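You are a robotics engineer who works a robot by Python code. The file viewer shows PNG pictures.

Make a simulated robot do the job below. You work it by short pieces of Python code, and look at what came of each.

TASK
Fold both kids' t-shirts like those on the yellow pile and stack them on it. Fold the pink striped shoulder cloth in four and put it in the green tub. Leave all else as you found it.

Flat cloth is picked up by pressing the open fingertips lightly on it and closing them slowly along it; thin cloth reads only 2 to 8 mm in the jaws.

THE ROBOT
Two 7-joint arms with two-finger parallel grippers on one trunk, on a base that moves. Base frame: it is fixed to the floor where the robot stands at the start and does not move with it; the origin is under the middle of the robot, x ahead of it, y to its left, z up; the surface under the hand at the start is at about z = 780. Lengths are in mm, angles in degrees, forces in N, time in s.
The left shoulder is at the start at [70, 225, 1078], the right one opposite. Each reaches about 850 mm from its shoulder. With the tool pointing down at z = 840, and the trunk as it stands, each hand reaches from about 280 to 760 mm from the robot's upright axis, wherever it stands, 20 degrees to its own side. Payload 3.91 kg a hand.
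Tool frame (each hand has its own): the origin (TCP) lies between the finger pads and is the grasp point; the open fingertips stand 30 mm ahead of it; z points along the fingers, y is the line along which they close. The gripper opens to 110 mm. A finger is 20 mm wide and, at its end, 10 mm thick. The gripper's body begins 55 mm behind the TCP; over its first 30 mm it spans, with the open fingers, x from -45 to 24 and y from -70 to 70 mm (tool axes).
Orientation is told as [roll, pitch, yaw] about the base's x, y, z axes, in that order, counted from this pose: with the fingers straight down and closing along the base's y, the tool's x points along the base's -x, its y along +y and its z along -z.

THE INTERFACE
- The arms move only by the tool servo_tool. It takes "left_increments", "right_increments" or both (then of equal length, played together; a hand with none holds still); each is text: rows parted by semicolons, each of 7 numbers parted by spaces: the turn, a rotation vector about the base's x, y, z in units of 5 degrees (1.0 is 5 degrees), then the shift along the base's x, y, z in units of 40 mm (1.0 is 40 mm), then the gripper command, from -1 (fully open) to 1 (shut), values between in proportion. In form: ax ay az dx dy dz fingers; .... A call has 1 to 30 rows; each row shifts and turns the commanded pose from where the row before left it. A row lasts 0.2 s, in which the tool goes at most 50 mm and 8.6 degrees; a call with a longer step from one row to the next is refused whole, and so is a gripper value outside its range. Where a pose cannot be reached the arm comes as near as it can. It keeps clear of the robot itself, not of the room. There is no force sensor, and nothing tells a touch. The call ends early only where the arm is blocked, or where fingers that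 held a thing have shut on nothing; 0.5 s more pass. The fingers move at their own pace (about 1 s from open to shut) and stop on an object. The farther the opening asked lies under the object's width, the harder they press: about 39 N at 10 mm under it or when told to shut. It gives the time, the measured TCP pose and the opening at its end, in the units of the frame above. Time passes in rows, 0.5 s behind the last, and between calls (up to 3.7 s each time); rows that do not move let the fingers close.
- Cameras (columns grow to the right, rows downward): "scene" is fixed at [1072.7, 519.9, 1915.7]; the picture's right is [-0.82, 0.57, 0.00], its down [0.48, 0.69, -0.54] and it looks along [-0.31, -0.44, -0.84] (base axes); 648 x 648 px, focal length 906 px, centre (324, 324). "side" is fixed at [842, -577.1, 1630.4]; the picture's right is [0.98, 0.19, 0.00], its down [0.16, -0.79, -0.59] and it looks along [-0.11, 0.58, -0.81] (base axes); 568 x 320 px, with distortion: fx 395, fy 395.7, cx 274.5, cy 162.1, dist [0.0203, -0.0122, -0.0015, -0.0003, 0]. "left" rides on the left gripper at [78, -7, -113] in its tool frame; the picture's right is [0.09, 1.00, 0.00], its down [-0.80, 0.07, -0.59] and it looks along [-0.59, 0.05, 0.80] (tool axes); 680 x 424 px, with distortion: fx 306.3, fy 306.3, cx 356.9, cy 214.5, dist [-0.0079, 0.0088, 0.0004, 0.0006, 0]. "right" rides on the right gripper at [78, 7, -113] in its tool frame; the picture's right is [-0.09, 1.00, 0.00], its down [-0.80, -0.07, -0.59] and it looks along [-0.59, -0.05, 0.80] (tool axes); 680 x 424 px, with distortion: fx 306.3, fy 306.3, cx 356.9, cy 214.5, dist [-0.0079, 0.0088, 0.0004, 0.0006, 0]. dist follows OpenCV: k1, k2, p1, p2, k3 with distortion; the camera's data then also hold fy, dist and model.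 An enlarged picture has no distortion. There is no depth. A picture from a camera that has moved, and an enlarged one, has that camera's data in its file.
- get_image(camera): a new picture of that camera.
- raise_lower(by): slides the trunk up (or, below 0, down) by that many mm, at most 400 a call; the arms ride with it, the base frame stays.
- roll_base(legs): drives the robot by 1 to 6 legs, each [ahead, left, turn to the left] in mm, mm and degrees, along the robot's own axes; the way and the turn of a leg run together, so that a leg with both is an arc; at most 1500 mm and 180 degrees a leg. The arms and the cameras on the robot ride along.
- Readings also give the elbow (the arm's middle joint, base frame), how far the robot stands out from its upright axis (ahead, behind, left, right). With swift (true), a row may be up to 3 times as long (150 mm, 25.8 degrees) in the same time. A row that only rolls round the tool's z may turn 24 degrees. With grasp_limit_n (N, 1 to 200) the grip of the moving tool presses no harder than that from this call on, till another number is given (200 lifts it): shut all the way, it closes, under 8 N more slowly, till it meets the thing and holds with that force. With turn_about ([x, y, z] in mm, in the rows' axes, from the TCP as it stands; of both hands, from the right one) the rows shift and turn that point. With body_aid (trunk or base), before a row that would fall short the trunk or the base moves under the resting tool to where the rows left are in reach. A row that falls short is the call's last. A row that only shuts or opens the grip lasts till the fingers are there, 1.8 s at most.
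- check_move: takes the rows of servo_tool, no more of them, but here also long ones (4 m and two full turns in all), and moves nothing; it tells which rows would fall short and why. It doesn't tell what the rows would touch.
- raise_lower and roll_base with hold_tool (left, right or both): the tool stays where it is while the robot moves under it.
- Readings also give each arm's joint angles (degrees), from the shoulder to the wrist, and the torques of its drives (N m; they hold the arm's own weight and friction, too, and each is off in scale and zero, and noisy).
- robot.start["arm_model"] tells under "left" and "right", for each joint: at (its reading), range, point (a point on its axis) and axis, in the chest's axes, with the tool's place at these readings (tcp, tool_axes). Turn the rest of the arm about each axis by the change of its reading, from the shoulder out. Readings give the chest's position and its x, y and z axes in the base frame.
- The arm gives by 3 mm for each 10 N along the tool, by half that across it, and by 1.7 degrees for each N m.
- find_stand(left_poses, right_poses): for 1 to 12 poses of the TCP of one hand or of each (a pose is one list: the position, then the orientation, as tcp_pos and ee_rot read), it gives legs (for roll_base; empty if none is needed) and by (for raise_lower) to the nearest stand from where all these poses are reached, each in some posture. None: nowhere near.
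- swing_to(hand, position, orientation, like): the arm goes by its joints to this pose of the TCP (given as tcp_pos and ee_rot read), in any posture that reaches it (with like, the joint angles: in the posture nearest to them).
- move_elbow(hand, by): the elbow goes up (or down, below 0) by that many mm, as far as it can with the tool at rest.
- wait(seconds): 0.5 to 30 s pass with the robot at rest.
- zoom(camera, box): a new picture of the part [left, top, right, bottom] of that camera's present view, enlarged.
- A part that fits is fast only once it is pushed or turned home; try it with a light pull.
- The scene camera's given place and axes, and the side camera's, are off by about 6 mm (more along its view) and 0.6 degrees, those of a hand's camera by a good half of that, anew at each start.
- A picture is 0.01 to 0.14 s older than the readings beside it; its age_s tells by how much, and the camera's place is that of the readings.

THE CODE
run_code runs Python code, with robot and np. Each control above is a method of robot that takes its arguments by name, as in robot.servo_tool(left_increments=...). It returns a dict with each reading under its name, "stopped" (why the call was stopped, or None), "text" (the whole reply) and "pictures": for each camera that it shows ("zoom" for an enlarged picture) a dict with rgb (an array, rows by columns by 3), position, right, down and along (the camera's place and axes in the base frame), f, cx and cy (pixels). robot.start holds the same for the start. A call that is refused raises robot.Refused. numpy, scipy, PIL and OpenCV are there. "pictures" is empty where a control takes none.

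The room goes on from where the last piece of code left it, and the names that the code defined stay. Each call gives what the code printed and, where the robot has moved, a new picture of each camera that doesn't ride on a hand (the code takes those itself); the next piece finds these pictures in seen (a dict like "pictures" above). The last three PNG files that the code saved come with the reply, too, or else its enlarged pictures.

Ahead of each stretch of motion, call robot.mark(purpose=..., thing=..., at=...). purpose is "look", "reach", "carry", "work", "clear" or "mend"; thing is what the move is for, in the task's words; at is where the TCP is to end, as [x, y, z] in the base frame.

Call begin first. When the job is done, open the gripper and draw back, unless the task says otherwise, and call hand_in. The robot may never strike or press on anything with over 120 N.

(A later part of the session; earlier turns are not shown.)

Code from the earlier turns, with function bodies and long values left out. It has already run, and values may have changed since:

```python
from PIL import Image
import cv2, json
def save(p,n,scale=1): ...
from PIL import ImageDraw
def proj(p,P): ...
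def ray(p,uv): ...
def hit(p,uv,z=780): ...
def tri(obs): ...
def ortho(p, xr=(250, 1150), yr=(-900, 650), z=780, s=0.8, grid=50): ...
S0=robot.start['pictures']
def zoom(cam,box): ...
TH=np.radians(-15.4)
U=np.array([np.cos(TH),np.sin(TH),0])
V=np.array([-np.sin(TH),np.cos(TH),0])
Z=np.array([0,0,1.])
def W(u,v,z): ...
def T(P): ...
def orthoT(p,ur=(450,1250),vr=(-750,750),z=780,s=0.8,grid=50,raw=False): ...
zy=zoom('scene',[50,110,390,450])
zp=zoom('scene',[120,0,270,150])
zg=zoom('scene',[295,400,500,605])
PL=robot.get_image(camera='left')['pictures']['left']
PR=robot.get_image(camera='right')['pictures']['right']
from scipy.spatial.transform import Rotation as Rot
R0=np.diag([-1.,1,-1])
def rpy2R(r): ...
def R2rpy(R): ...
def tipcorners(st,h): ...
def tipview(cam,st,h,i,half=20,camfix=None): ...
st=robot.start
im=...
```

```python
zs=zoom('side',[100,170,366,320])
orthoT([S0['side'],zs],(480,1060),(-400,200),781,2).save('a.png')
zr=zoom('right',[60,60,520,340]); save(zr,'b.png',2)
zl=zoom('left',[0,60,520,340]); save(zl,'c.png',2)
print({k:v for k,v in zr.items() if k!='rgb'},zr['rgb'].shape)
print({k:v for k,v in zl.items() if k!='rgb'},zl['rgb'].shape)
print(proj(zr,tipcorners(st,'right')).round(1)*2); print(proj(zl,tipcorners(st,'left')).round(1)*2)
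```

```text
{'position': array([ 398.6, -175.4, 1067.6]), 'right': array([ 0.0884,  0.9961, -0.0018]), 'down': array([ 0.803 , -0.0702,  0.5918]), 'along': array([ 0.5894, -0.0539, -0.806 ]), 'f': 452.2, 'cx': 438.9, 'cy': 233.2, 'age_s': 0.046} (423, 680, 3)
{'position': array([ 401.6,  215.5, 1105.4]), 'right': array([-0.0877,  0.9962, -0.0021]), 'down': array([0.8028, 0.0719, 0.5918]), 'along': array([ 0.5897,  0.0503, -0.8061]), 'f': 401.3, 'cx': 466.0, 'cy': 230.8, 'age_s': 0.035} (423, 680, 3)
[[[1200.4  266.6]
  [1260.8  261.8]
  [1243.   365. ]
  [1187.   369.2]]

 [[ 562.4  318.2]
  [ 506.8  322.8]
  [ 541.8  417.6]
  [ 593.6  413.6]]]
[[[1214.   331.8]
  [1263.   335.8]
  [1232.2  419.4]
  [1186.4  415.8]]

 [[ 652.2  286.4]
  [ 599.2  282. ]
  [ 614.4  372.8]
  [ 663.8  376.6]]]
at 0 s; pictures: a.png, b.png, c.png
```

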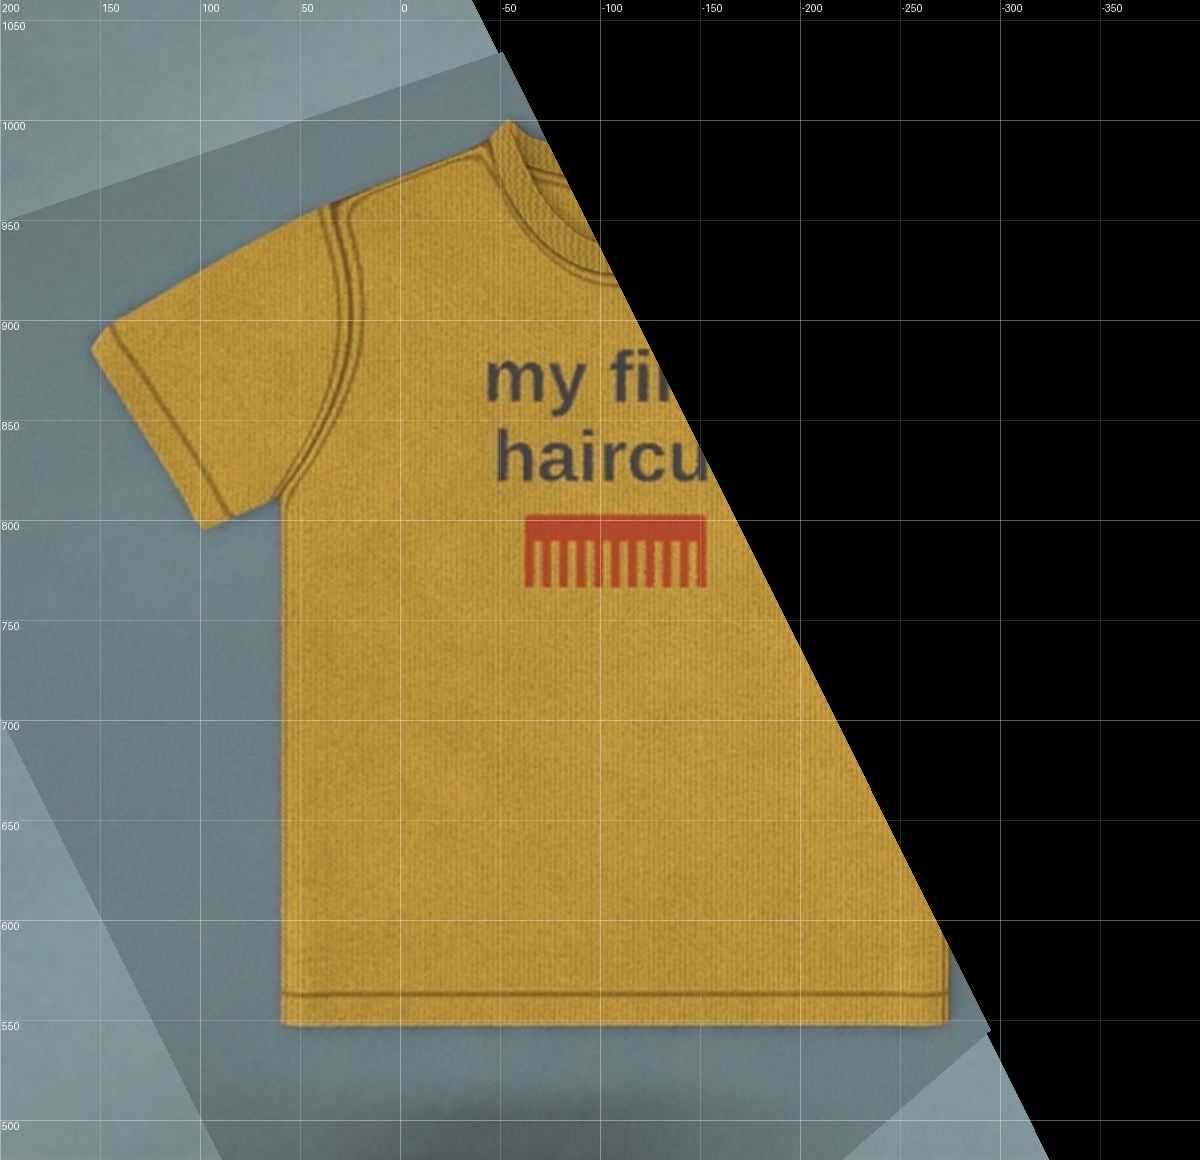

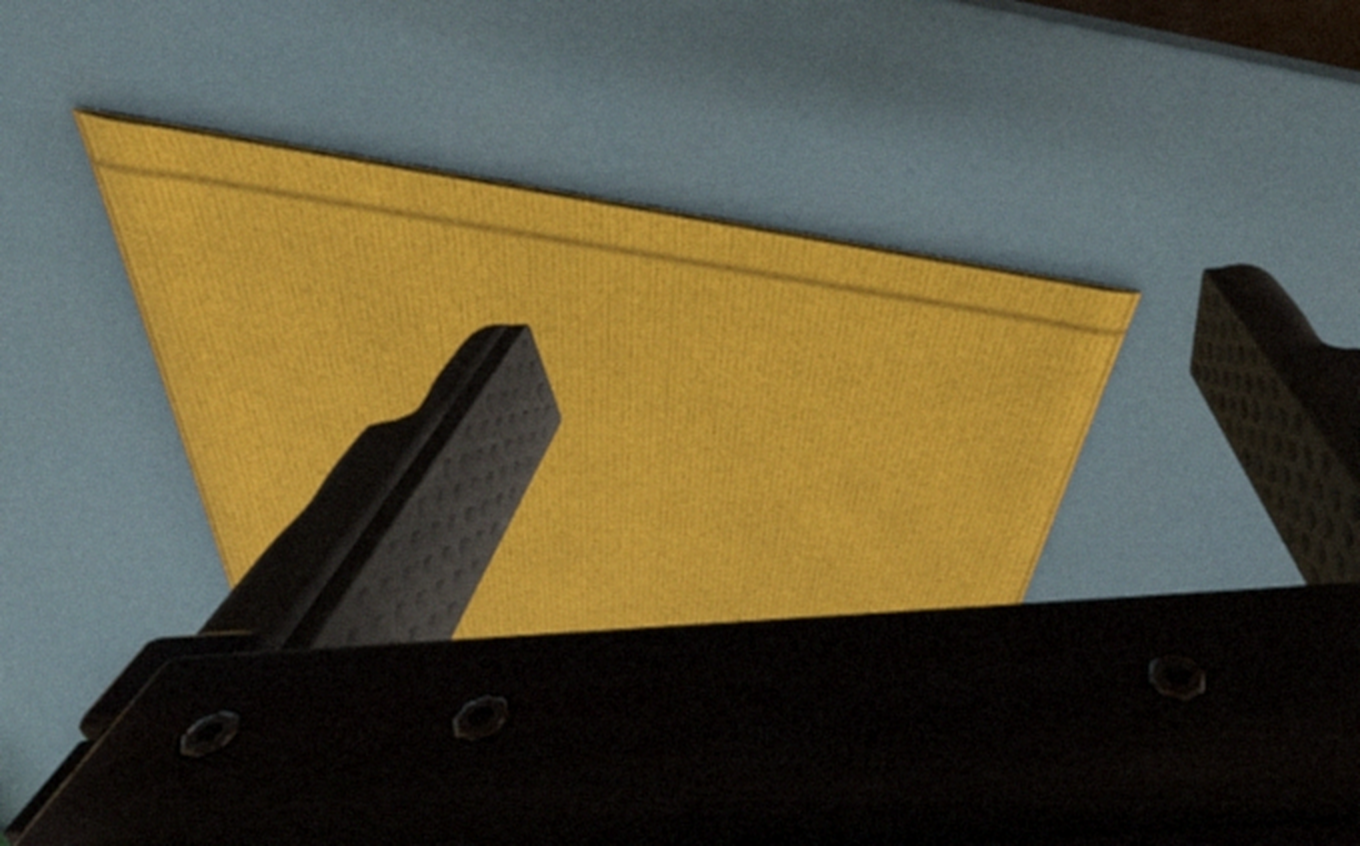

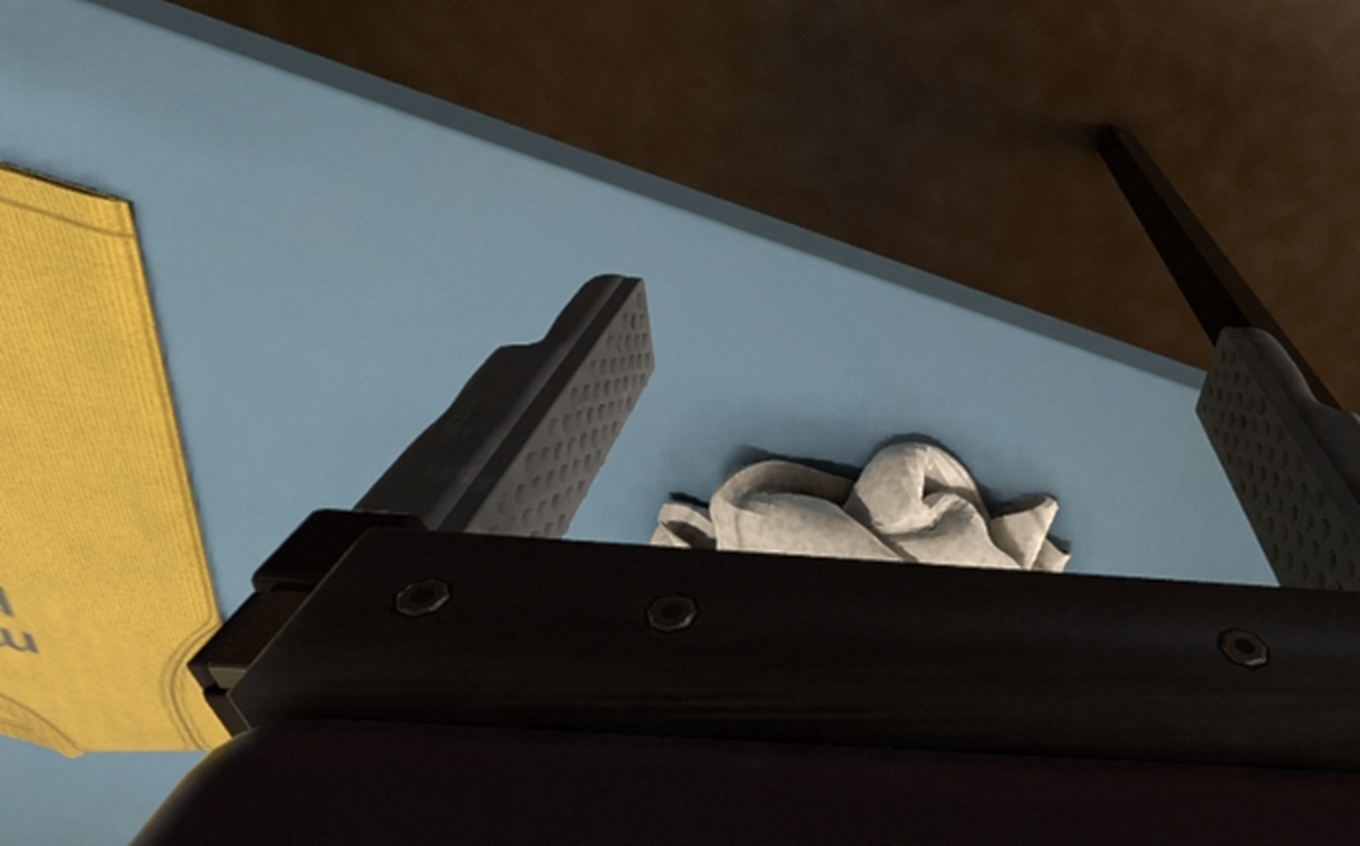

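```python
from scipy.optimize import least_squares
def fixed(p,c):
    q=dict(p); A=np.stack([p['right'],p['down'],p['along']],1)
    A2=A@Rot.from_rotvec(np.radians(c[3:6])).as_matrix()
    q['position']=np.asarray(p['position'])+A@c[:3]; q['right'],q['down'],q['along']=A2.T
    return q
known=[] # (cam,pic,uv,P,sig)
def tz(cam,h,i):
    z,_=tipview(cam,st,h,i,half=27 if cam=='scene' else 24); return z,tipcorners(st,h)[i]
z,c=tz('scene','left',0); known.append(('scene',z,(210,431),c[3],8))
z,c=tz('scene','left',1); known+= [('scene',z,(409,391),c[0],8),('scene',z,(271,482),c[3],8)]
z,c=tz('scene','right',0); known.append(('scene',z,(234,408),c[3],8))
z,c=tz('scene','right',1); known.append(('scene',z,(283,445),c[3],8))
z,c=tz('side','left',0); known+=[('side',z,(317,156),c[3],3),('side',z,(272,151),c[0],3)]
z,c=tz('side','right',0); known+=[('side',z,(322,160),c[3],3)]
z,c=tz('side','right',1); known+=[('side',z,(337,140),c[3],4)]
c=tipcorners(st,'right')
known+=[('right',zr,np.array(a)/2,b,2) for a,b in (((1205,270),c[0,0]),((1191,372),c[0,3]),((527,325),c[1,0]),((561,415),c[1,3]))]
c=tipcorners(st,'left')
known+=[('left',zl,np.array(a)/2,b,2) for a,b in (((1222,328),c[0,0]),((1196,411),c[0,3]),((641,278),c[1,0]),((655,368),c[1,3]))]
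def op(p,px): return proj(p,W(1060-px[1]/2,200-px[0]/2,781))
shared=[
 [('scene',zy,op(zy,(283,1016))),('side',zs,op(zs,(281,1025))),('right',zr,np.array((1140,294))/2),('left',zl,np.array((130,202))/2)],
 [('scene',zy,op(zy,(945,1019))),('side',zs,op(zs,(949,1025))),('right',zr,np.array((75,110))/2)],
 [('scene',zy,op(zy,(529,511))),('side',zs,op(zs,(525,514)))],
 [('scene',zy,op(zy,(710,583))),('side',zs,op(zs,(707,587)))],
 [('scene',zy,op(zy,(512,118))),('side',zs,op(zs,(509,119))),('left',zl,np.array((76,758))/2)],
 [('scene',zy,op(zy,(101,345))),('side',zs,op(zs,(91,348)))],
 [('scene',zy,op(zy,(215,523))),('side',zs,op(zs,(203,530)))],
]
cams=['scene','side','left','right']
X0=np.array([hit(s[0][1],s[0][2],783)[:2] for s in shared])
def res(x):
    C={c:x[6*i:6*i+6] for i,c in enumerate(cams)}; zt=x[24]; X=x[25:].reshape(-1,2); r=[]
    for c in cams:
        k=1 if c in('scene','side') else 0.6
        r+=list(C[c]/(k*np.array([4,4,8,.4,.4,.4])))
    for cam,p,uv,P,s in known: r+=list((proj(fixed(p,C[cam]),P)-uv)/s)
    for Xi,s in zip(X,shared):
        for cam,p,uv in s: r+=list((proj(fixed(p,C[cam]),[*Xi,zt])-uv)/1.5)
    return np.array(r)
sol=least_squares(res,np.r_[np.zeros(24),783,X0.ravel()])
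x=sol.x; CAL={c:x[6*i:6*i+6] for i,c in enumerate(cams)}
for c in cams: print(c,CAL[c].round(2))
print('z',x[24], np.sqrt(np.diag(np.linalg.inv(sol.jac.T@sol.jac)))[24]); print(T(np.c_[x[25:].reshape(-1,2),np.full(7,x[24])]).round(1)); print(sol.fun[24:].round(1))
```

```text
scene [ 0.47 -2.03  1.62  0.24  0.05 -0.37]
side [-0.93  2.31  0.39 -0.17 -0.25  0.01]
left [ 0.25  0.5   4.63 -0.06 -0.04 -0.27]
right [ 2.43 -1.52  8.15  0.09  0.06  0.  ]
z 783.0320137807037 1.02473861679964
[[ 547.6   50.1  783. ]
 [ 548.  -280.6  783. ]
 [ 801.3  -70.1  783. ]
 [ 765.5 -160.8  783. ]
 [ 997.7  -61.1  783. ]
 [ 883.3  145.   783. ]
 [ 794.1   87.9  783. ]]
[-0.9 -0.5  0.9  0.4  0.4  0.3 -0.6 -0.8 -0.1  0.   0.2 -0.1 -0.5 -0.4
 -0.   0.5  0.  -1.2 -0.7 -0.9 -0.8  0.6  0.6 -1.1  0.9  1.5  0.1 -0.5
 -0.7  0.4  0.7 -0.5  0.2  0.4 -0.1 -0.4  0.   0.4  1.   0.  -0.7  0.5
 -0.1  0.5  0.7 -0.1 -0.5 -0.2 -0.   0.2 -0.1  0.1  0.2  0.3 -0.   0.4
 -0.2 -0.7 -0.  -0.3  0.4  0.2 -0.   0.2 -0.3  0.2  0.5  0.6 -0.   1.2]
at 0 s; pictures: 027_zoom.png, 028_zoom.png, 029_zoom.png
```

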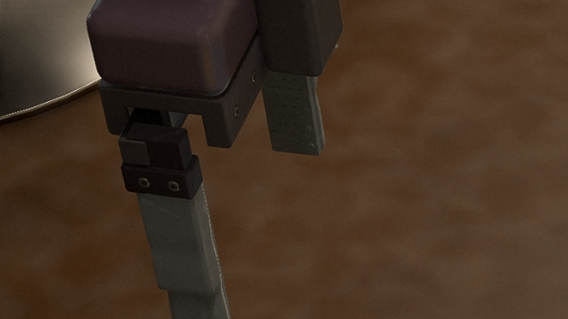

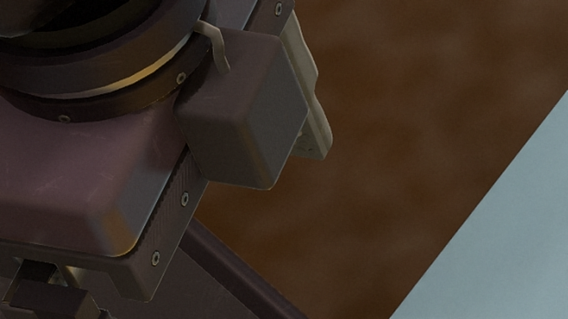

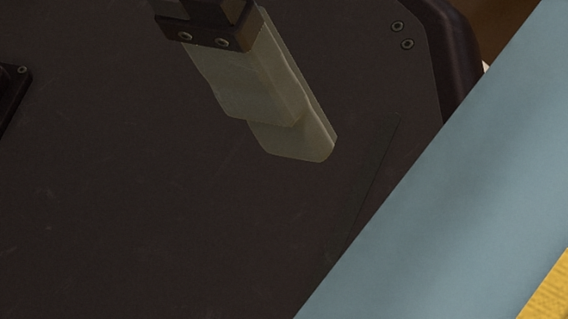

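```python
AM=robot.start['arm_model']
def fk(h,q):
    m=AM[h]; R=np.eye(3); t=np.zeros(3); pts=[]; axs=[]
    for i in range(7):
        a=np.array(m['axis'][i]); a=a/np.linalg.norm(a); p=np.array(m['point'][i])
        pts.append(R@p+t); axs.append(R@a)
        Ri=Rot.from_rotvec(a*np.radians(q[i]-m['at'][i])).as_matrix()
        t=R@(p-Ri@p)+t; R=R@Ri
    return R@np.array(m['tcp'])+t, R@np.array(m['tool_axes']).T, np.array(pts), np.array(axs)
def ik(h,P,Rt,q0,w=0.02):
    lo,hi=np.array(AM[h]['range']).T
    def f(q):
        p,R,_,_=fk(h,q)
        return np.r_[p-P,Rot.from_matrix(R@Rt.T).as_rotvec()*200,w*(q-q0)]
    s=least_squares(f,np.clip(q0,lo+3.1,hi-3.1),bounds=(lo+3,hi-3),max_nfev=60)
    return s.x,np.linalg.norm(s.fun[:3]),np.degrees(np.linalg.norm(s.fun[3:6])/200)
RT=Rot.from_euler('z',TH).as_matrix()   # table -> base
def ori(yaw=0,fwd=0,left=0):
    """tool orientation in TABLE axes: yaw about z, then fingers leaned to point forward (+u) / left (+v)"""
    return Rot.from_rotvec(np.radians([left,-fwd,0])).as_matrix()@Rot.from_euler('z',yaw,degrees=True).as_matrix()@R0
def tcp_from_tip(tip,R): return np.asarray(tip,float)-30*R[:,2]
def simpath(h,poses,stand,q0=None,show=True):
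    q=np.array(AM[h]['at']) if q0 is None else np.array(q0)
    Rb=Rot.from_euler('z',stand[3] if len(stand)>3 else 0,degrees=True).as_matrix()
    for tip,R in poses:
        P=Rb.T@(tcp_from_tip(tip,R)-np.array([stand[0],stand[1],stand[2]]))-np.array([4,0,0])
        q,e,a=ik(h,P,Rb.T@R,q)
        if show: print(h,np.round(tip),'err %.1f %.1f'%(e,a),q.round(0),'elbow',fk(h,q)[2][3].round())
    return q
for su in (270,):
  for zc in (1077,):
    stand=(su,-70,zc)
    simpath('left',[((850,50,900),ori(-45)),((935,10,780),ori(-90)),((960,40,1000),ori(-90,20)),((1020,80,1230),ori(-90,50)),((800,80,1020),ori(-90,45)),((590,80,800),ori(-90,30)),((590,80,800),ori(-90,0))],stand)
    simpath('right',[((850,-250,900),ori(45)),((935,-240,780),ori(90)),((960,-210,1000),ori(90,20)),((1020,-170,1230),ori(90,50)),((800,-170,1020),ori(90,45)),((590,-170,800),ori(90,30)),((590,-170,800),ori(90,0))],stand)
    print('side fold')
    simpath('left',[((850,100,900),ori(0)),((985,100,780),ori(0,15)),((985,-20,795),ori(0,15,30))],stand)
    simpath('right',[((650,0,900),ori(0)),((690,190,780),ori(0)),((690,-110,795),ori(0,0,30))],stand)
```

```text
left [850  50 900] err 0.0 0.0 [ 130.    8. -141.   76.  -56.   49.  110.] elbow [303. 253. 182.]
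left [935  10 780] err 1.8 0.7 [  96.  -12. -144.   24.  -67.   52.   44.] elbow [357. 151.  18.]
left [ 960   40 1000] err 0.0 0.0 [ 126.    4. -129.   52.  -68.   36.   49.] elbow [316. 232. 167.]
left [1020   80 1230] err 0.0 0.0 [ 139.    7. -130.   45.  -59.   27.   46.] elbow [270. 244. 220.]
left [ 800   80 1020] err 0.0 0.0 [ 153.   38. -127.  125.  -61.   -2.   82.] elbow [186. 395. 217.]
left [590  80 800] err 44.4 9.6 [ 111.   26. -115.  141.  -81.  -18.  115.] elbow [327. 340.  94.]
left [590  80 800] err 0.0 0.0 [ 113.   46. -111.  137.  -76.    9.   90.] elbow [273. 426.  83.]
right [ 850 -250  900] err 0.0 0.0 [ 132.   14. -144.   78.  -57.   47.  103.] elbow [ 295. -289.  184.]
right [ 935 -240  780] err 0.0 0.0 [ 103.    1. -144.   39.  -61.   48.   45.] elbow [ 362. -221.   51.]
right [ 960 -210 1000] err 0.0 0.0 [ 128.    8. -133.   57.  -64.   37.   50.] elbow [ 309. -251.  176.]
right [1020 -170 1230] err 0.0 0.0 [ 139.   -1. -134.   41.  -57.   31.   52.] elbow [ 272. -205.  219.]
right [ 800 -170 1020] err 0.0 0.0 [ 154.   26. -126.  122.  -58.    1.   91.] elbow [ 197. -342.  244.]
right [ 590 -170  800] err 26.3 5.8 [ 114.   11. -113.  141.  -81.  -16.  130.] elbow [ 340. -264.  117.]
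right [ 590 -170  800] err 0.0 0.0 [ 113.   34. -109.  134.  -72.   10.   98.] elbow [ 307. -376.   99.]
side fold
left [850 100 900] err 0.0 0.0 [ 127.   16. -136.   76.  -67.   43.  143.] elbow [306. 296. 167.]
left [985 100 780] err 0.0 0.0 [ 105.    7. -140.   49.  -48.   30.  144.] elbow [358. 251.  64.]
left [985 -20 795] err 1.8 0.5 [ 74. -20. -40.  14.  -6. -88.  36.] elbow [337. 110. -59.]
right [650   0 900] err 20.9 10.5 [ 120.   -1. -102.   88.  -81.   37.  169.] elbow [ 326. -198.  148.]
right [690 190 780] err 31.7 11.9 [ 87. -20. -88.  61. -79.  -4. 169.] elbow [ 340. -104.  -13.]
right [ 690 -110  795] err 0.0 0.0 [ 75.  48. -78. 115. -68.   4. 155.] elbow [ 275. -435.  -49.]
at 0 s; pictures: none, as the robot has not moved
```

```python
from scipy.interpolate import PchipInterpolator, CubicHermiteSpline
ST=dict(robot.start)
def upd(r):
    for k,v in r.items():
        if k not in('pictures','text'): ST[k]=v
    return r
LASTYAW={'left':15.4,'right':15.4}
GAP={'left':110.,'right':110.}
def meas(h):
    R=RT.T@rpy2R(ST[h+'_ee_rot']); P=T(ST[h+'_tcp_pos']); tip=P+30*R[:,2]
    d=R[:,2]; ax=np.cross([0,0,-1.],d); s=np.linalg.norm(ax); ang=np.arctan2(s,-d[2])
    rv=ax/s*ang if s>1e-9 else np.zeros(3)
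    Ry=Rot.from_rotvec(rv).as_matrix().T@R@R0.T
    yaw=np.degrees(np.arctan2(Ry[1,0],Ry[0,0])); yaw+=360*round((LASTYAW[h]-yaw)/360)
    return np.r_[tip,yaw,-np.degrees(rv[1]),np.degrees(rv[0]),GAP[h]]
def basepose():
    x,y,hd=ST['robot x, y, heading']; t=T([x,y,0]); return np.array([t[0],t[1],hd+15.4])
def status():
    for h in('left','right'):
        print(h,meas(h)[:6].round(1).tolist(),'gap',ST[h+'_finger_gap'],'q',np.round(ST[h+'_joint angles']).tolist())
    print('base',basepose().round(1),'chest z',ST['chest position'][2],'t',ST['time_s'],'stopped',ST.get('stopped'))
def traj(start,wps,N):
    # wps: (row, u,v,z, yaw,fwd,left, gap); None keeps the value before
    ts=[0];ys=[np.array(start,float)]
    for w in wps:
        y=ys[-1].copy()
        for i,a in enumerate(w[1:]):
            if a is not None: y[i]=a
        ts.append(w[0]); ys.append(y)
    ts=np.array(ts,float); ys=np.array(ys)
    d=PchipInterpolator(ts,ys).derivative()(ts); 
    sl=np.diff(ys,axis=0)/np.diff(ts)[:,None]; d[0]=0.5*sl[0]; d[-1]=0.3*sl[-1]
    tt=np.minimum(np.arange(N+1),ts[-1]); out=CubicHermiteSpline(ts,ys,d)(tt)
    out[:,6]=np.interp(tt,ts,ys[:,6])
    return out
def torows(tr):
    rows=[];mx=[0,0]
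    for a,b in zip(tr[:-1],tr[1:]):
        Ra,Rb=ori(*a[3:6]),ori(*b[3:6])
        dp=RT@(tcp_from_tip(b[:3],Rb)-tcp_from_tip(a[:3],Ra)); rv=RT@np.degrees(Rot.from_matrix(Rb@Ra.T).as_rotvec())
        mx=[max(mx[0],np.linalg.norm(dp)),max(mx[1],np.linalg.norm(rv))]
        rows.append(' '.join('%.4f'%x for x in np.r_[rv/5,dp/40,np.clip(1-b[6]/55,-1,1)]))
    return rows,mx
def plan(left=None,right=None,start=None):
    N=int(max(w[-1][0] for w in (left,right) if w)); kw={}; trs={}
    for h,w in(('left',left),('right',right)):
        if w:
            s=meas(h) if not(start and h in start) else start[h]
            trs[h]=traj(s,w,N); rows,mx=torows(trs[h]); kw[h+'_increments']='; '.join(rows)
            if mx[0]>50 or mx[1]>8.6: print('STEP',h,np.round(mx,1))
    return kw,trs
def check(left=None,right=None,start=None):
    kw,trs=plan(left,right,start); r=robot.check_move(**kw); print(r['text'][:1200]); return r
CMD={}
def go(left=None,right=None,start=None,quiet=False,**extra):
    kw,trs=plan(left,right,start)
    r=upd(robot.servo_tool(**kw,**extra))
    for h in trs: LASTYAW[h]=trs[h][-1][3]; GAP[h]=trs[h][-1][6]; CMD[h]=trs[h][-1].copy()
    if r['stopped']: print('STOPPED:',r['stopped'])
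    if not quiet: status()
    return r
def mark(purpose,thing,tip): robot.mark(purpose=purpose,thing=thing,at=[float(round(a,1)) for a in W(tip[0],tip[1],tip[2]+30)])
def leg_to(u,v,hd):
    b=basepose(); th=np.radians(hd-b[2]); c,s=np.cos(np.radians(b[2])),np.sin(np.radians(b[2]))
    d=np.array([[c,s],[-s,c]])@np.array([u-b[0],v-b[1]])
    if abs(th)>1e-4: d=np.linalg.solve(np.array([[np.sin(th),-(1-np.cos(th))],[1-np.cos(th),np.sin(th)]])/th,d)
    return [float(d[0]),float(d[1]),float(np.degrees(th))]
def pic(cam): return fixed(robot.get_image(camera=cam)['pictures'][cam],CAL[cam])
def zm(cam,box): return fixed(zoom(cam,box),CAL[cam])
SC=fixed(S0['scene'],CAL['scene']); SD=fixed(S0['side'],CAL['side'])
print(leg_to(270,-80,0))
mark('reach','yellow t-shirt',(935,10,780))
r=upd(robot.roll_base(legs=[leg_to(270,-80,0)])); print(r['text']); status()
```

```text
[257.6938614515142, -115.59096027366078, -15.399999999999999]
time_s: 2.8
left_tcp_pos: [757.6, -63.5, 991.5]
left_ee_rot: [-0.1, 0.1, -15.4]
left_finger_gap: 110.1
left_joint angles: [145.6, 34.6, -133.8, 101.5, -75.6, 40.9, 144.6]
left_joint torques: [13.76, -3.92, 7.55, -3.62, -0.05, -0.14, 0.31]
left_elbow: [555.0, 159.0, 1280.0]
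right_tcp_pos: [646.3, -452.5, 954.7]
right_ee_rot: [0.0, 0.2, -15.5]
right_finger_gap: 110.1
right_joint angles: [138.3, 33.2, -127.9, 104.3, -73.0, 35.7, 153.2]
right_joint torques: [18.99, -1.83, 7.18, -4.58, -0.05, -0.14, 0.07]
right_elbow: [379.0, -580.0, 1263.0]
trunk travel left (down, up): [-573.0, 367.0]
robot x, y, heading: [236.5, -152.9, -15.5]
stands out: [530.0, 260.0, 460.0, 450.0]
chest position: [239.9, -151.3, 1077.4]
chest axes: [[0.964, -0.2658, -0.0039], [0.2658, 0.964, -0.0001], [0.0038, -0.0009, 1.0]]
left [747.2, 139.9, 961.5, 0.0, -0.1, -0.1] gap 110.1 q [146.0, 35.0, -134.0, 102.0, -76.0, 41.0, 145.0]
right [743.2, -264.6, 924.7, -0.1, -0.2, 0.0] gap 110.1 q [138.0, 33.0, -128.0, 104.0, -73.0, 36.0, 153.0]
base [ 2.686e+02 -8.460e+01 -1.000e-01] chest z 1077.4 t 2.8 stopped None
at 3 s; pictures: scene, side
```

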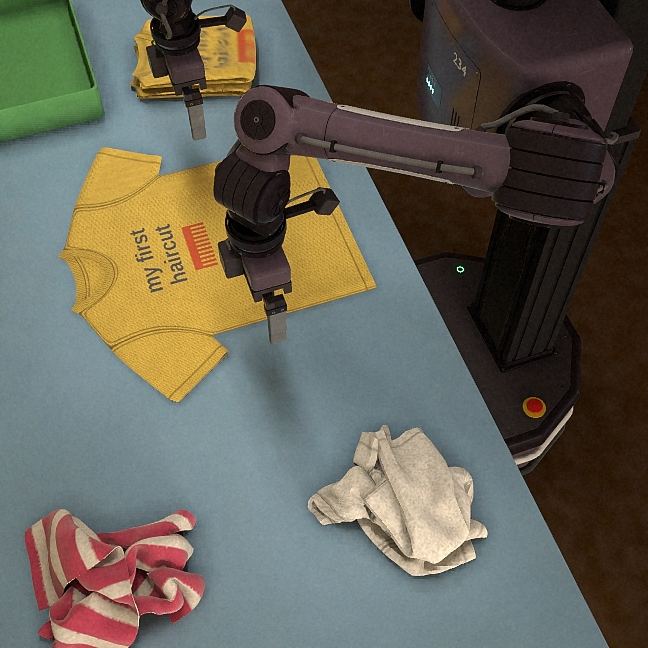

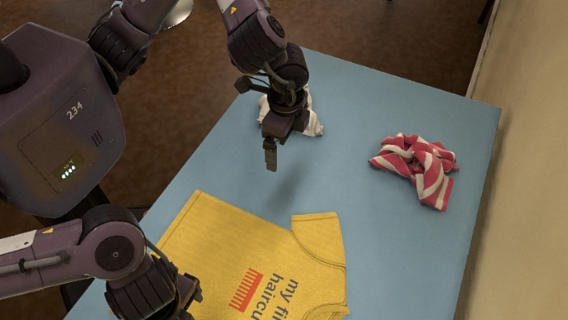

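```python
np.set_printoptions(suppress=True,linewidth=160)
L=[(9,925,15,850,-62,0,0,45),(14,935,8,789,-75,0,0,45)]
Rr=[(9,925,-240,845,62,0,0,45),(14,935,-238,789,75,0,0,45)]
r=check(L,Rr); print({k:v for k,v in r.items() if k not in('text','pictures')})
```

```text
every row is in reach
{'stopped': None, 'every row is in reach': ''}
at 3 s; pictures: scene, side
```

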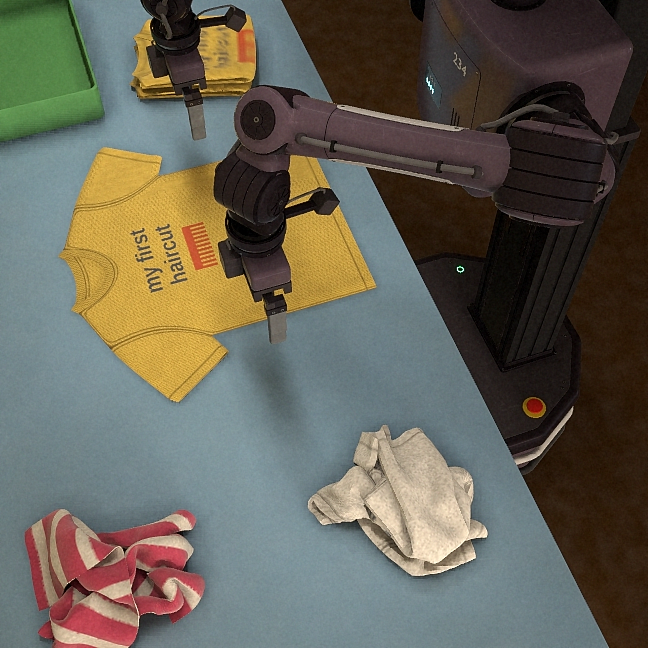

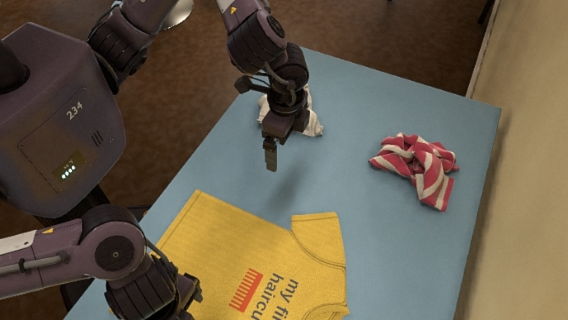

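```python
mark('reach','yellow t-shirt',(935,8,780))
r=go(L,Rr); print(r['text'])
def hands(name='h.png'):
    a,b=pic('left'),pic('right')
    Image.fromarray(np.hstack([a['rgb'],b['rgb']]).astype(np.uint8)).save(name); return a,b
def look(cam,P,half):
    base=SC if cam=='scene' else SD
    uv=proj(base,W(*P)); H,Wd=base['rgb'].shape[:2]
    hx=half*(Wd/H); hy=half
    cx=np.clip(uv[0],hx,Wd-hx); cy=np.clip(uv[1],hy,H-hy)
    return zm(cam,[cx-hx,cy-hy,cx+hx,cy+hy])
hands()
save(look('scene',(935,-115,800),130),'a.png',1.4)
```

```text
left [935.2, 6.5, 788.9, -75.1, -0.1, -0.1] gap 44.5 q [101.0, -9.0, -146.0, 32.0, -62.0, 54.0, 64.0]
right [934.4, -237.6, 790.1, 75.0, -0.0, -0.1] gap 45.3 q [102.0, 0.0, -139.0, 37.0, -67.0, 46.0, 55.0]
base [268.6 -84.6  -0.1] chest z 1077.3 t 6.8 stopped None
time_s: 6.8
left_tcp_pos: [903.4, -242.0, 818.9]
left_ee_rot: [-0.1, -0.1, -90.5]
left_finger_gap: 44.5
left_joint angles: [101.1, -9.4, -145.7, 31.5, -62.4, 53.6, 64.2]
left_joint torques: [21.03, -0.49, 2.23, -5.08, 0.02, -0.05, 0.36]
left_elbow: [629.0, -87.0, 1118.0]
right_tcp_pos: [837.8, -477.2, 820.1]
right_ee_rot: [0.0, 0.1, 59.6]
right_finger_gap: 45.3
right_joint angles: [102.5, 0.4, -138.7, 36.9, -67.3, 45.5, 55.4]
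right_joint torques: [27.85, 0.22, 3.06, -6.4, -0.05, -0.04, 0.04]
right_elbow: [532.0, -454.0, 1128.0]
left joints allow a turn about the tool's z of: [0.0, 0.0]
right joints allow a turn about the tool's z of: [130.0, -230.0]
trunk travel left (down, up): [-573.0, 367.0]
robot x, y, heading: [236.5, -152.9, -15.5]
stands out: [730.0, 260.0, 290.0, 290.0]
chest position: [241.6, -152.4, 1077.3]
chest axes: [[0.964, -0.2657, -0.0057], [0.2658, 0.964, 0.0004], [0.0053, -0.0019, 1.0]]
at 7 s; pictures: scene, side, h.png, a.png
```

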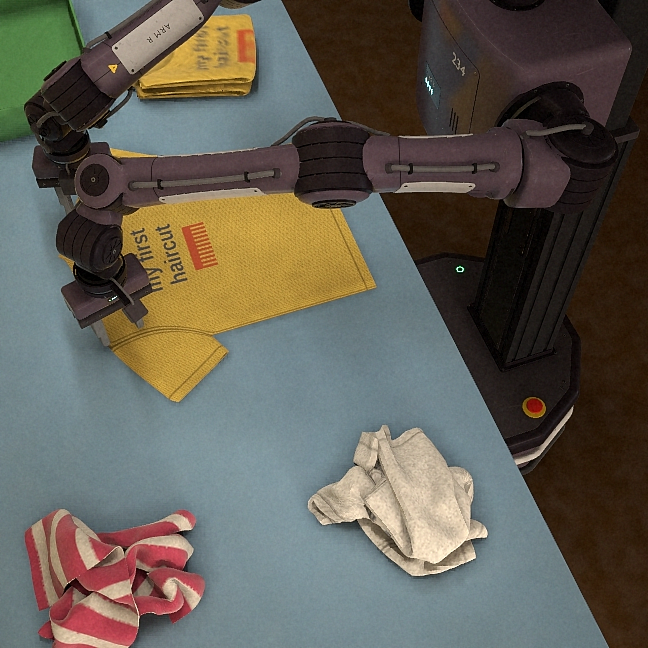

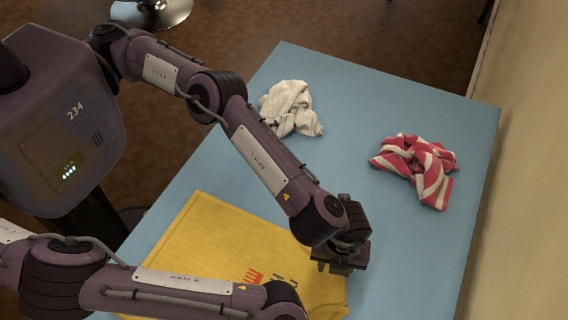

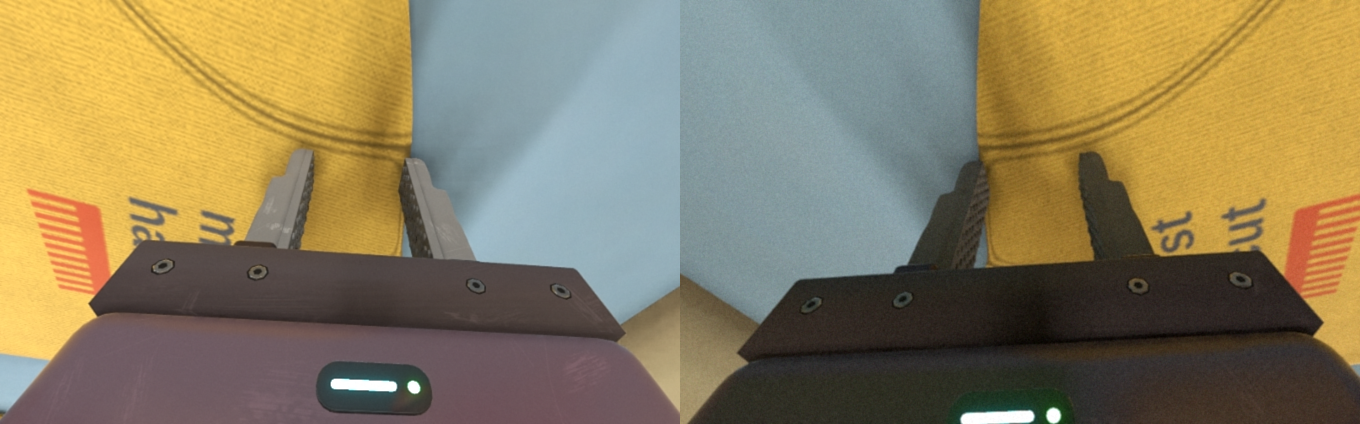

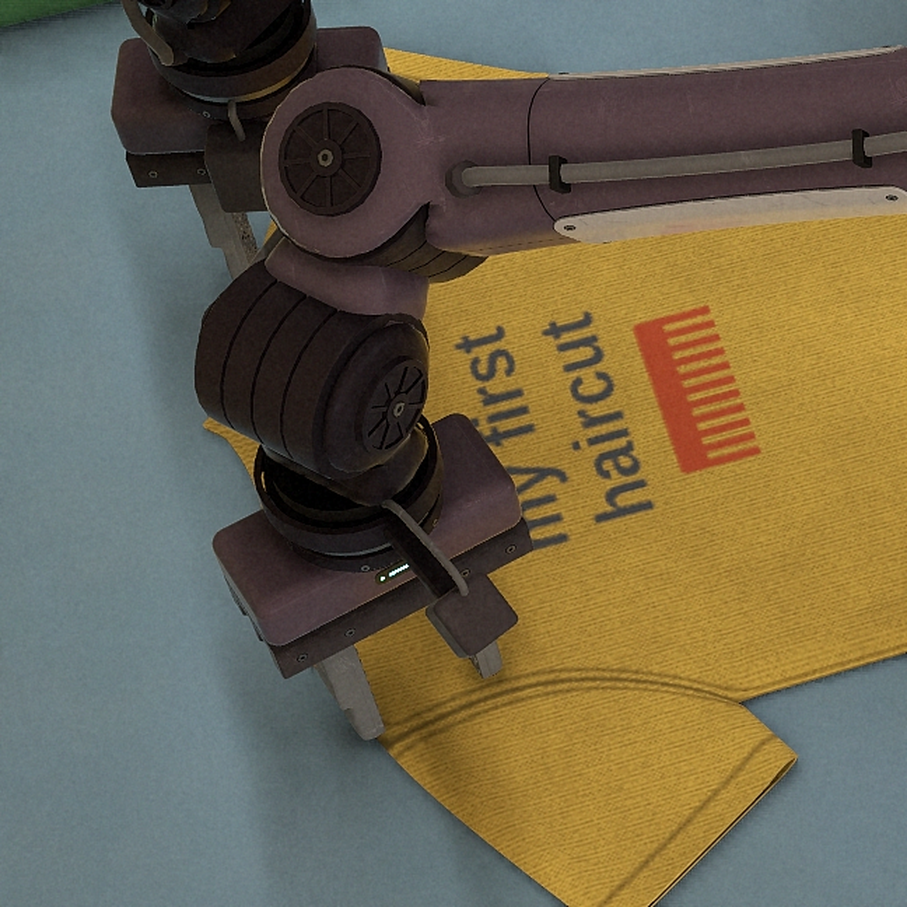

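```python
t0={h:np.array(ST[h+'_joint torques']) for h in('left','right')}
r=go([(3,931,6,779,-75,0,0,45)],[(3,930,-238,779,75,0,0,45)])
for h in t0: print(h,(np.array(ST[h+'_joint torques'])-t0[h]).round(1))
hands()
```

```text
left [933.3, 6.8, 783.0, -74.9, 0.0, 0.2] gap 44.5 q [98.0, -11.0, -143.0, 25.0, -68.0, 52.0, 58.0]
right [929.3, -238.8, 782.0, 74.9, -0.0, 0.0] gap 45.1 q [102.0, 2.0, -137.0, 39.0, -67.0, 43.0, 56.0]
base [268.6 -84.6  -0.1] chest z 1078.0 t 8.0 stopped None
left [-3.7 -0.4 -1.2  1.5  0.  -0.2 -0. ]
right [-5.8 -0.3 -0.3  2.1 -0.3 -0.1 -0.1]
at 8 s; pictures: scene, side, h.png
```

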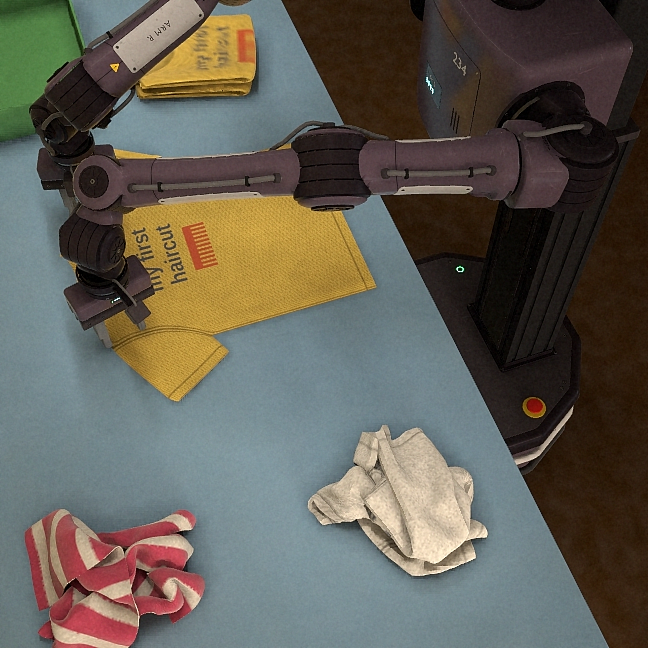

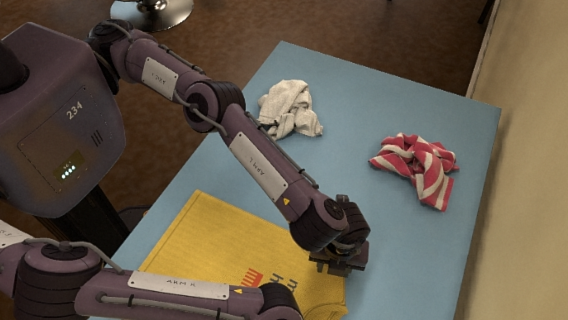

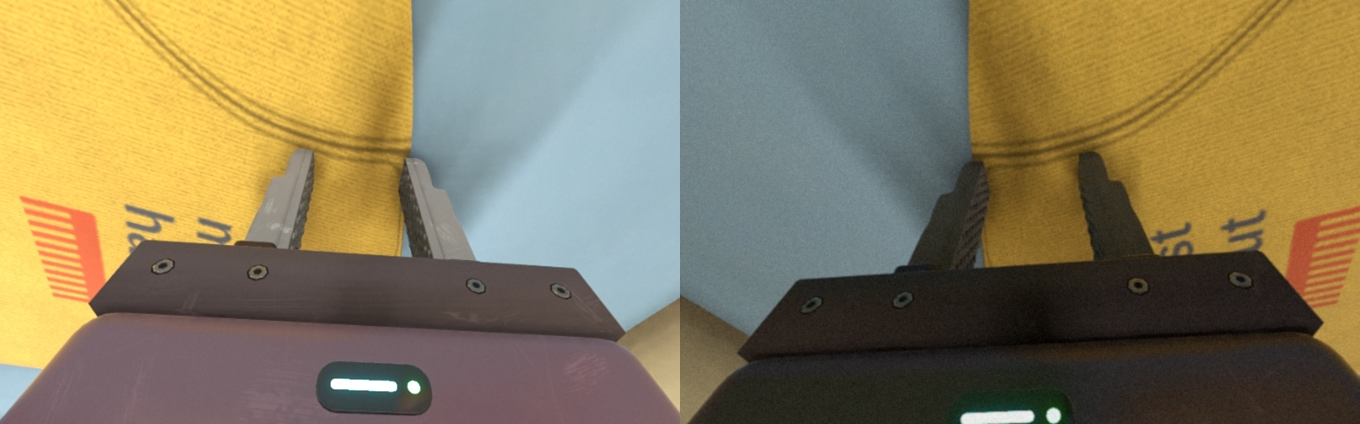

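```python
N_=[None]*6
r=go([(6,*N_,0),(7,*N_,0)],[(6,*N_,0),(7,*N_,0)])
for h in t0: print(h,(np.array(ST[h+'_joint torques'])-t0[h]).round(1))
def handz(name='h.png',box=(230,70,480,300)):
    a,b=zm('left',box),zm('right',box)
    Image.fromarray(np.hstack([a['rgb'],b['rgb']]).astype(np.uint8)).save(name); return a,b
handz()
save(look('scene',(935,-60,800),90),'a.png',1.2)
```

```text
left [932.6, 6.0, 783.2, -74.9, 0.0, 0.2] gap 3.4 q [97.0, -11.0, -144.0, 25.0, -68.0, 52.0, 58.0]
right [928.6, -238.4, 782.1, 74.9, 0.0, 0.5] gap 3.4 q [102.0, 3.0, -136.0, 40.0, -67.0, 42.0, 56.0]
base [268.6 -84.6  -0.1] chest z 1077.8 t 22.6 stopped None
left [-3.5  0.1 -1.2  1.5 -0.1 -0.3 -0.1]
right [-4.9  0.1 -0.5  2.  -0.  -0.3 -0. ]
at 23 s; pictures: scene, side, h.png, a.png
```

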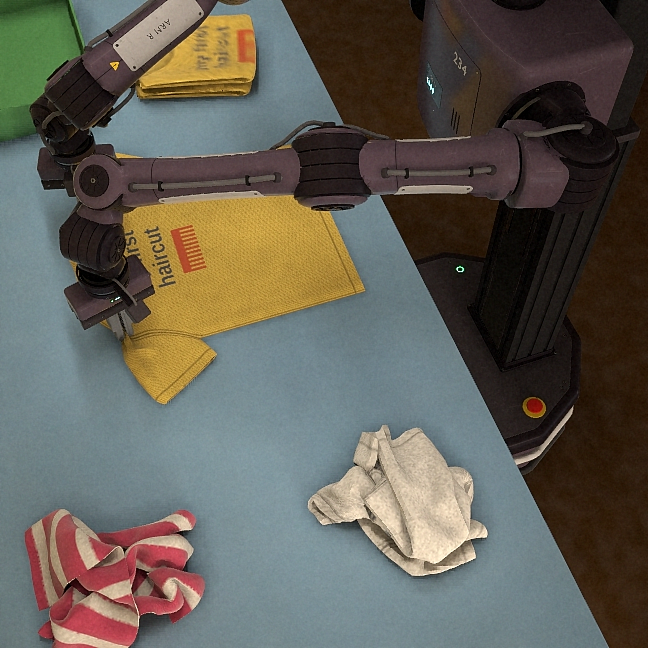

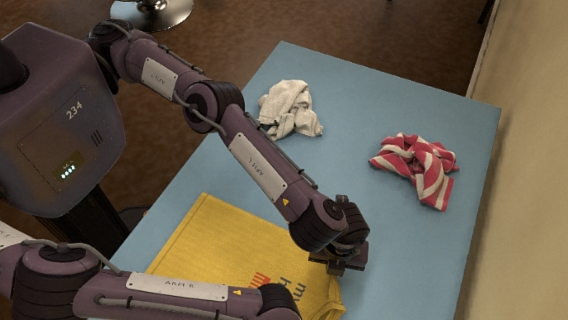

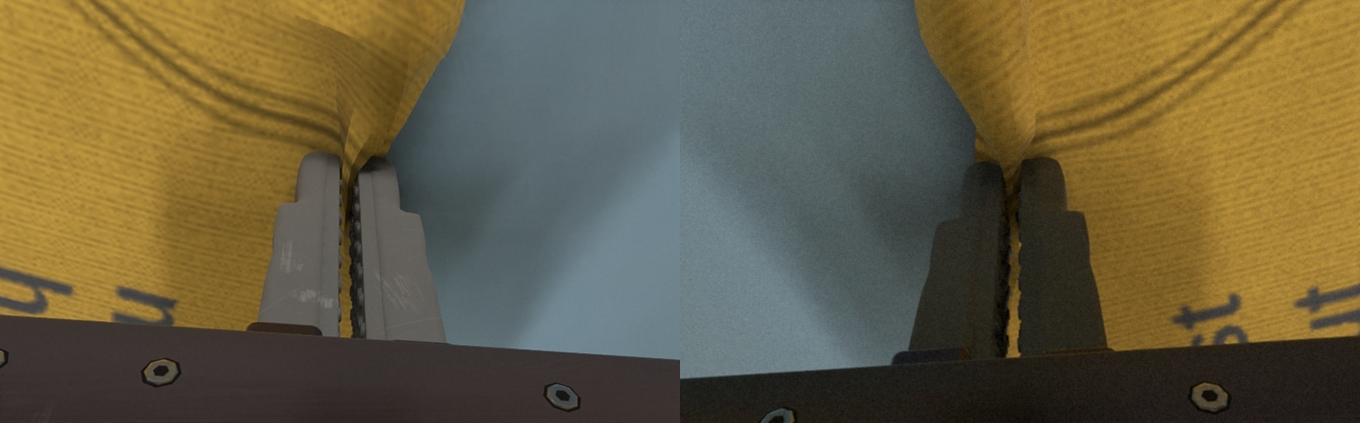

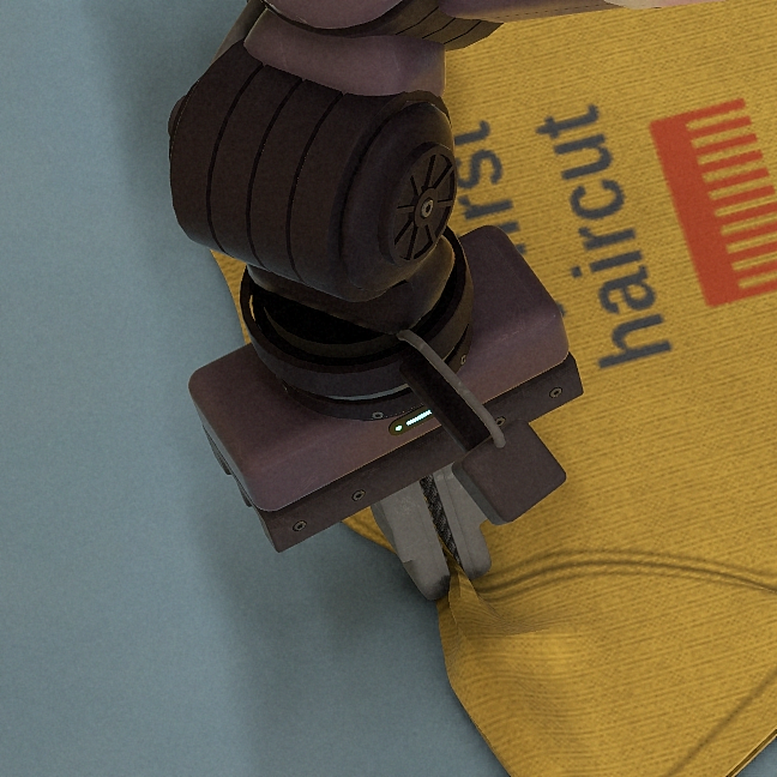

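```python
CMD['left'][:6]=[931.5,6,779,-75,0,0]; CMD['right'][:6]=[929.5,-238,779,75,0,0]
def plan(left=None,right=None,start=None):
    N=int(max(w[-1][0] for w in (left,right) if w)); kw={}; trs={}
    for h,w in(('left',left),('right',right)):
        if w:
            s=start[h] if (start and h in start) else (CMD[h] if h in CMD else meas(h))
            trs[h]=traj(s,w,N); rows,mx=torows(trs[h]); kw[h+'_increments']='; '.join(rows)
            if mx[0]>50 or mx[1]>8.6: print('STEP',h,np.round(mx,1))
    return kw,trs
L=[(3,930,10,830,-78,2,0,0),(10,965,50,1040,-88,22,0,0),(16,1005,78,1200,-90,40,0,0)]
Rr=[(3,929,-235,830,78,2,0,0),(10,965,-196,1040,88,22,0,0),(16,1005,-168,1200,90,40,0,0)]
r=check(L,Rr)
if 'every row is in reach' in r['text']:
    mark('work','yellow t-shirt: lift to turn it print down',(1005,78,1200))
    r=go(L,Rr)
    hands()
```

```text
every row is in reach
left [1003.4, 80.0, 1200.2, -90.1, 40.0, 0.2] gap 3.4 q [136.0, 3.0, -130.0, 35.0, -70.0, 36.0, 36.0]
right [1005.1, -168.9, 1198.6, 90.1, 39.6, 0.2] gap 3.4 q [135.0, -10.0, -142.0, 27.0, -64.0, 48.0, 46.0]
base [268.6 -84.6  -0.1] chest z 1077.2 t 26.8 stopped None
at 27 s; pictures: scene, side, h.png
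```

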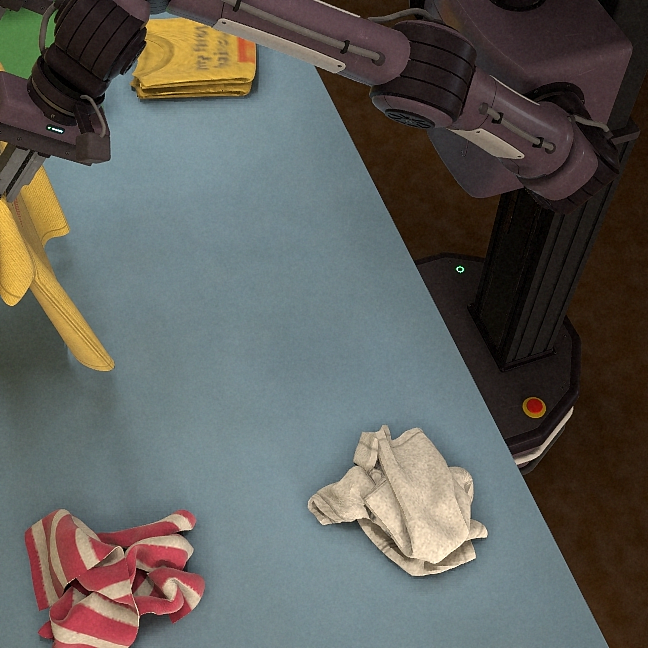

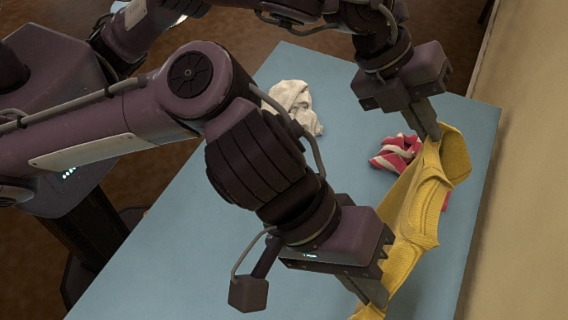

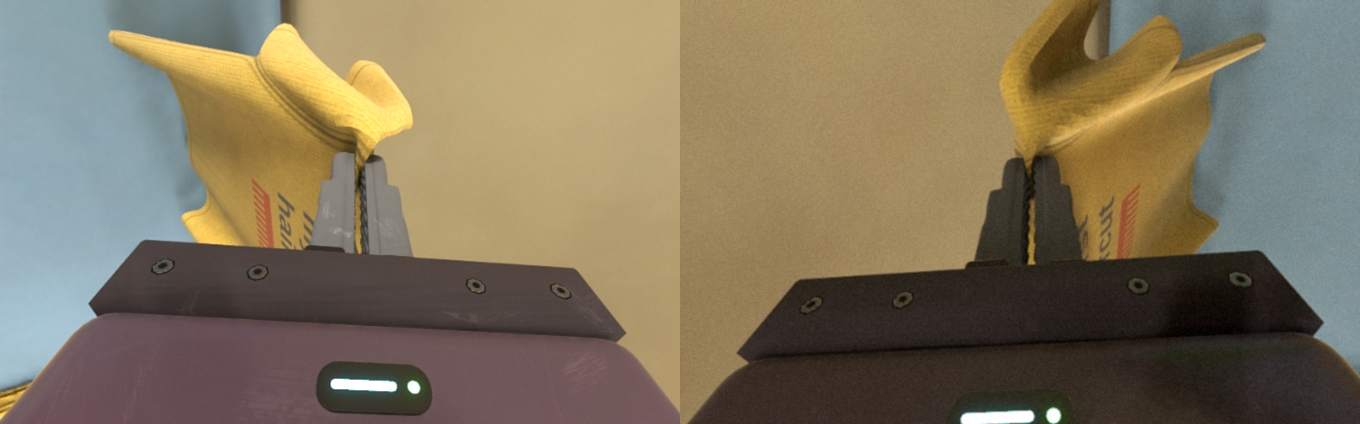

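```python
a,b=pic('left'),pic('right')
X,e=tri([(SC,(113,368)),(a,(110,35))]); print(T(X).round(),e)
X,e=tri([(b,(1265-680,38)),(a,(183,215))]); print(T(X).round(),e)
X,e=tri([(b,(1217-680,224)),(a,(110,35))]); print(T(X).round(),e)
```

```text
[955.  88. 825.] [2.3, 2.3]
[ 970. -175.  819.] [0.7, 0.7]
[954.  88. 826.] [2.0, 2.0]
at 29 s; pictures: none, as the robot has not moved
```

```python
def sym(path,vc,yawL=-90):
    L=[];R=[]
    for (n,u,dv,z,yaw,fw,lf,g) in path:
        L.append((n,u,vc+dv,z,yaw,fw,lf,g)); R.append((n,u,vc-dv,z,-yaw,fw,-lf,g))
    return L,R
L,Rr=sym([(2,985,123,1165,-90,40,0,0),(5,895,123,1105,-90,38,0,0),(9,775,123,990,-90,30,0,0),(13,665,123,865,-90,18,0,0),(16,620,123,808,-90,10,0,0),(19,598,123,792,-90,8,0,0)],-45)
r=check(L,Rr)
if 'every row is in reach' in r['text']:
    mark('work','yellow t-shirt: lay it print down',(598,78,792))
    r=go(L,Rr)
    hands()
```

```text
every row is in reach
left [594.5, 79.6, 792.0, -89.9, 8.4, 0.0] gap 3.2 q [125.0, 44.0, -124.0, 144.0, -66.0, -1.0, 94.0]
right [596.9, -169.5, 790.8, 90.0, 8.3, 0.1] gap 3.4 q [121.0, 26.0, -117.0, 137.0, -64.0, 2.0, 107.0]
base [268.6 -84.6  -0.1] chest z 1078.3 t 33.2 stopped None
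at 33 s; pictures: scene, side, h.png
```

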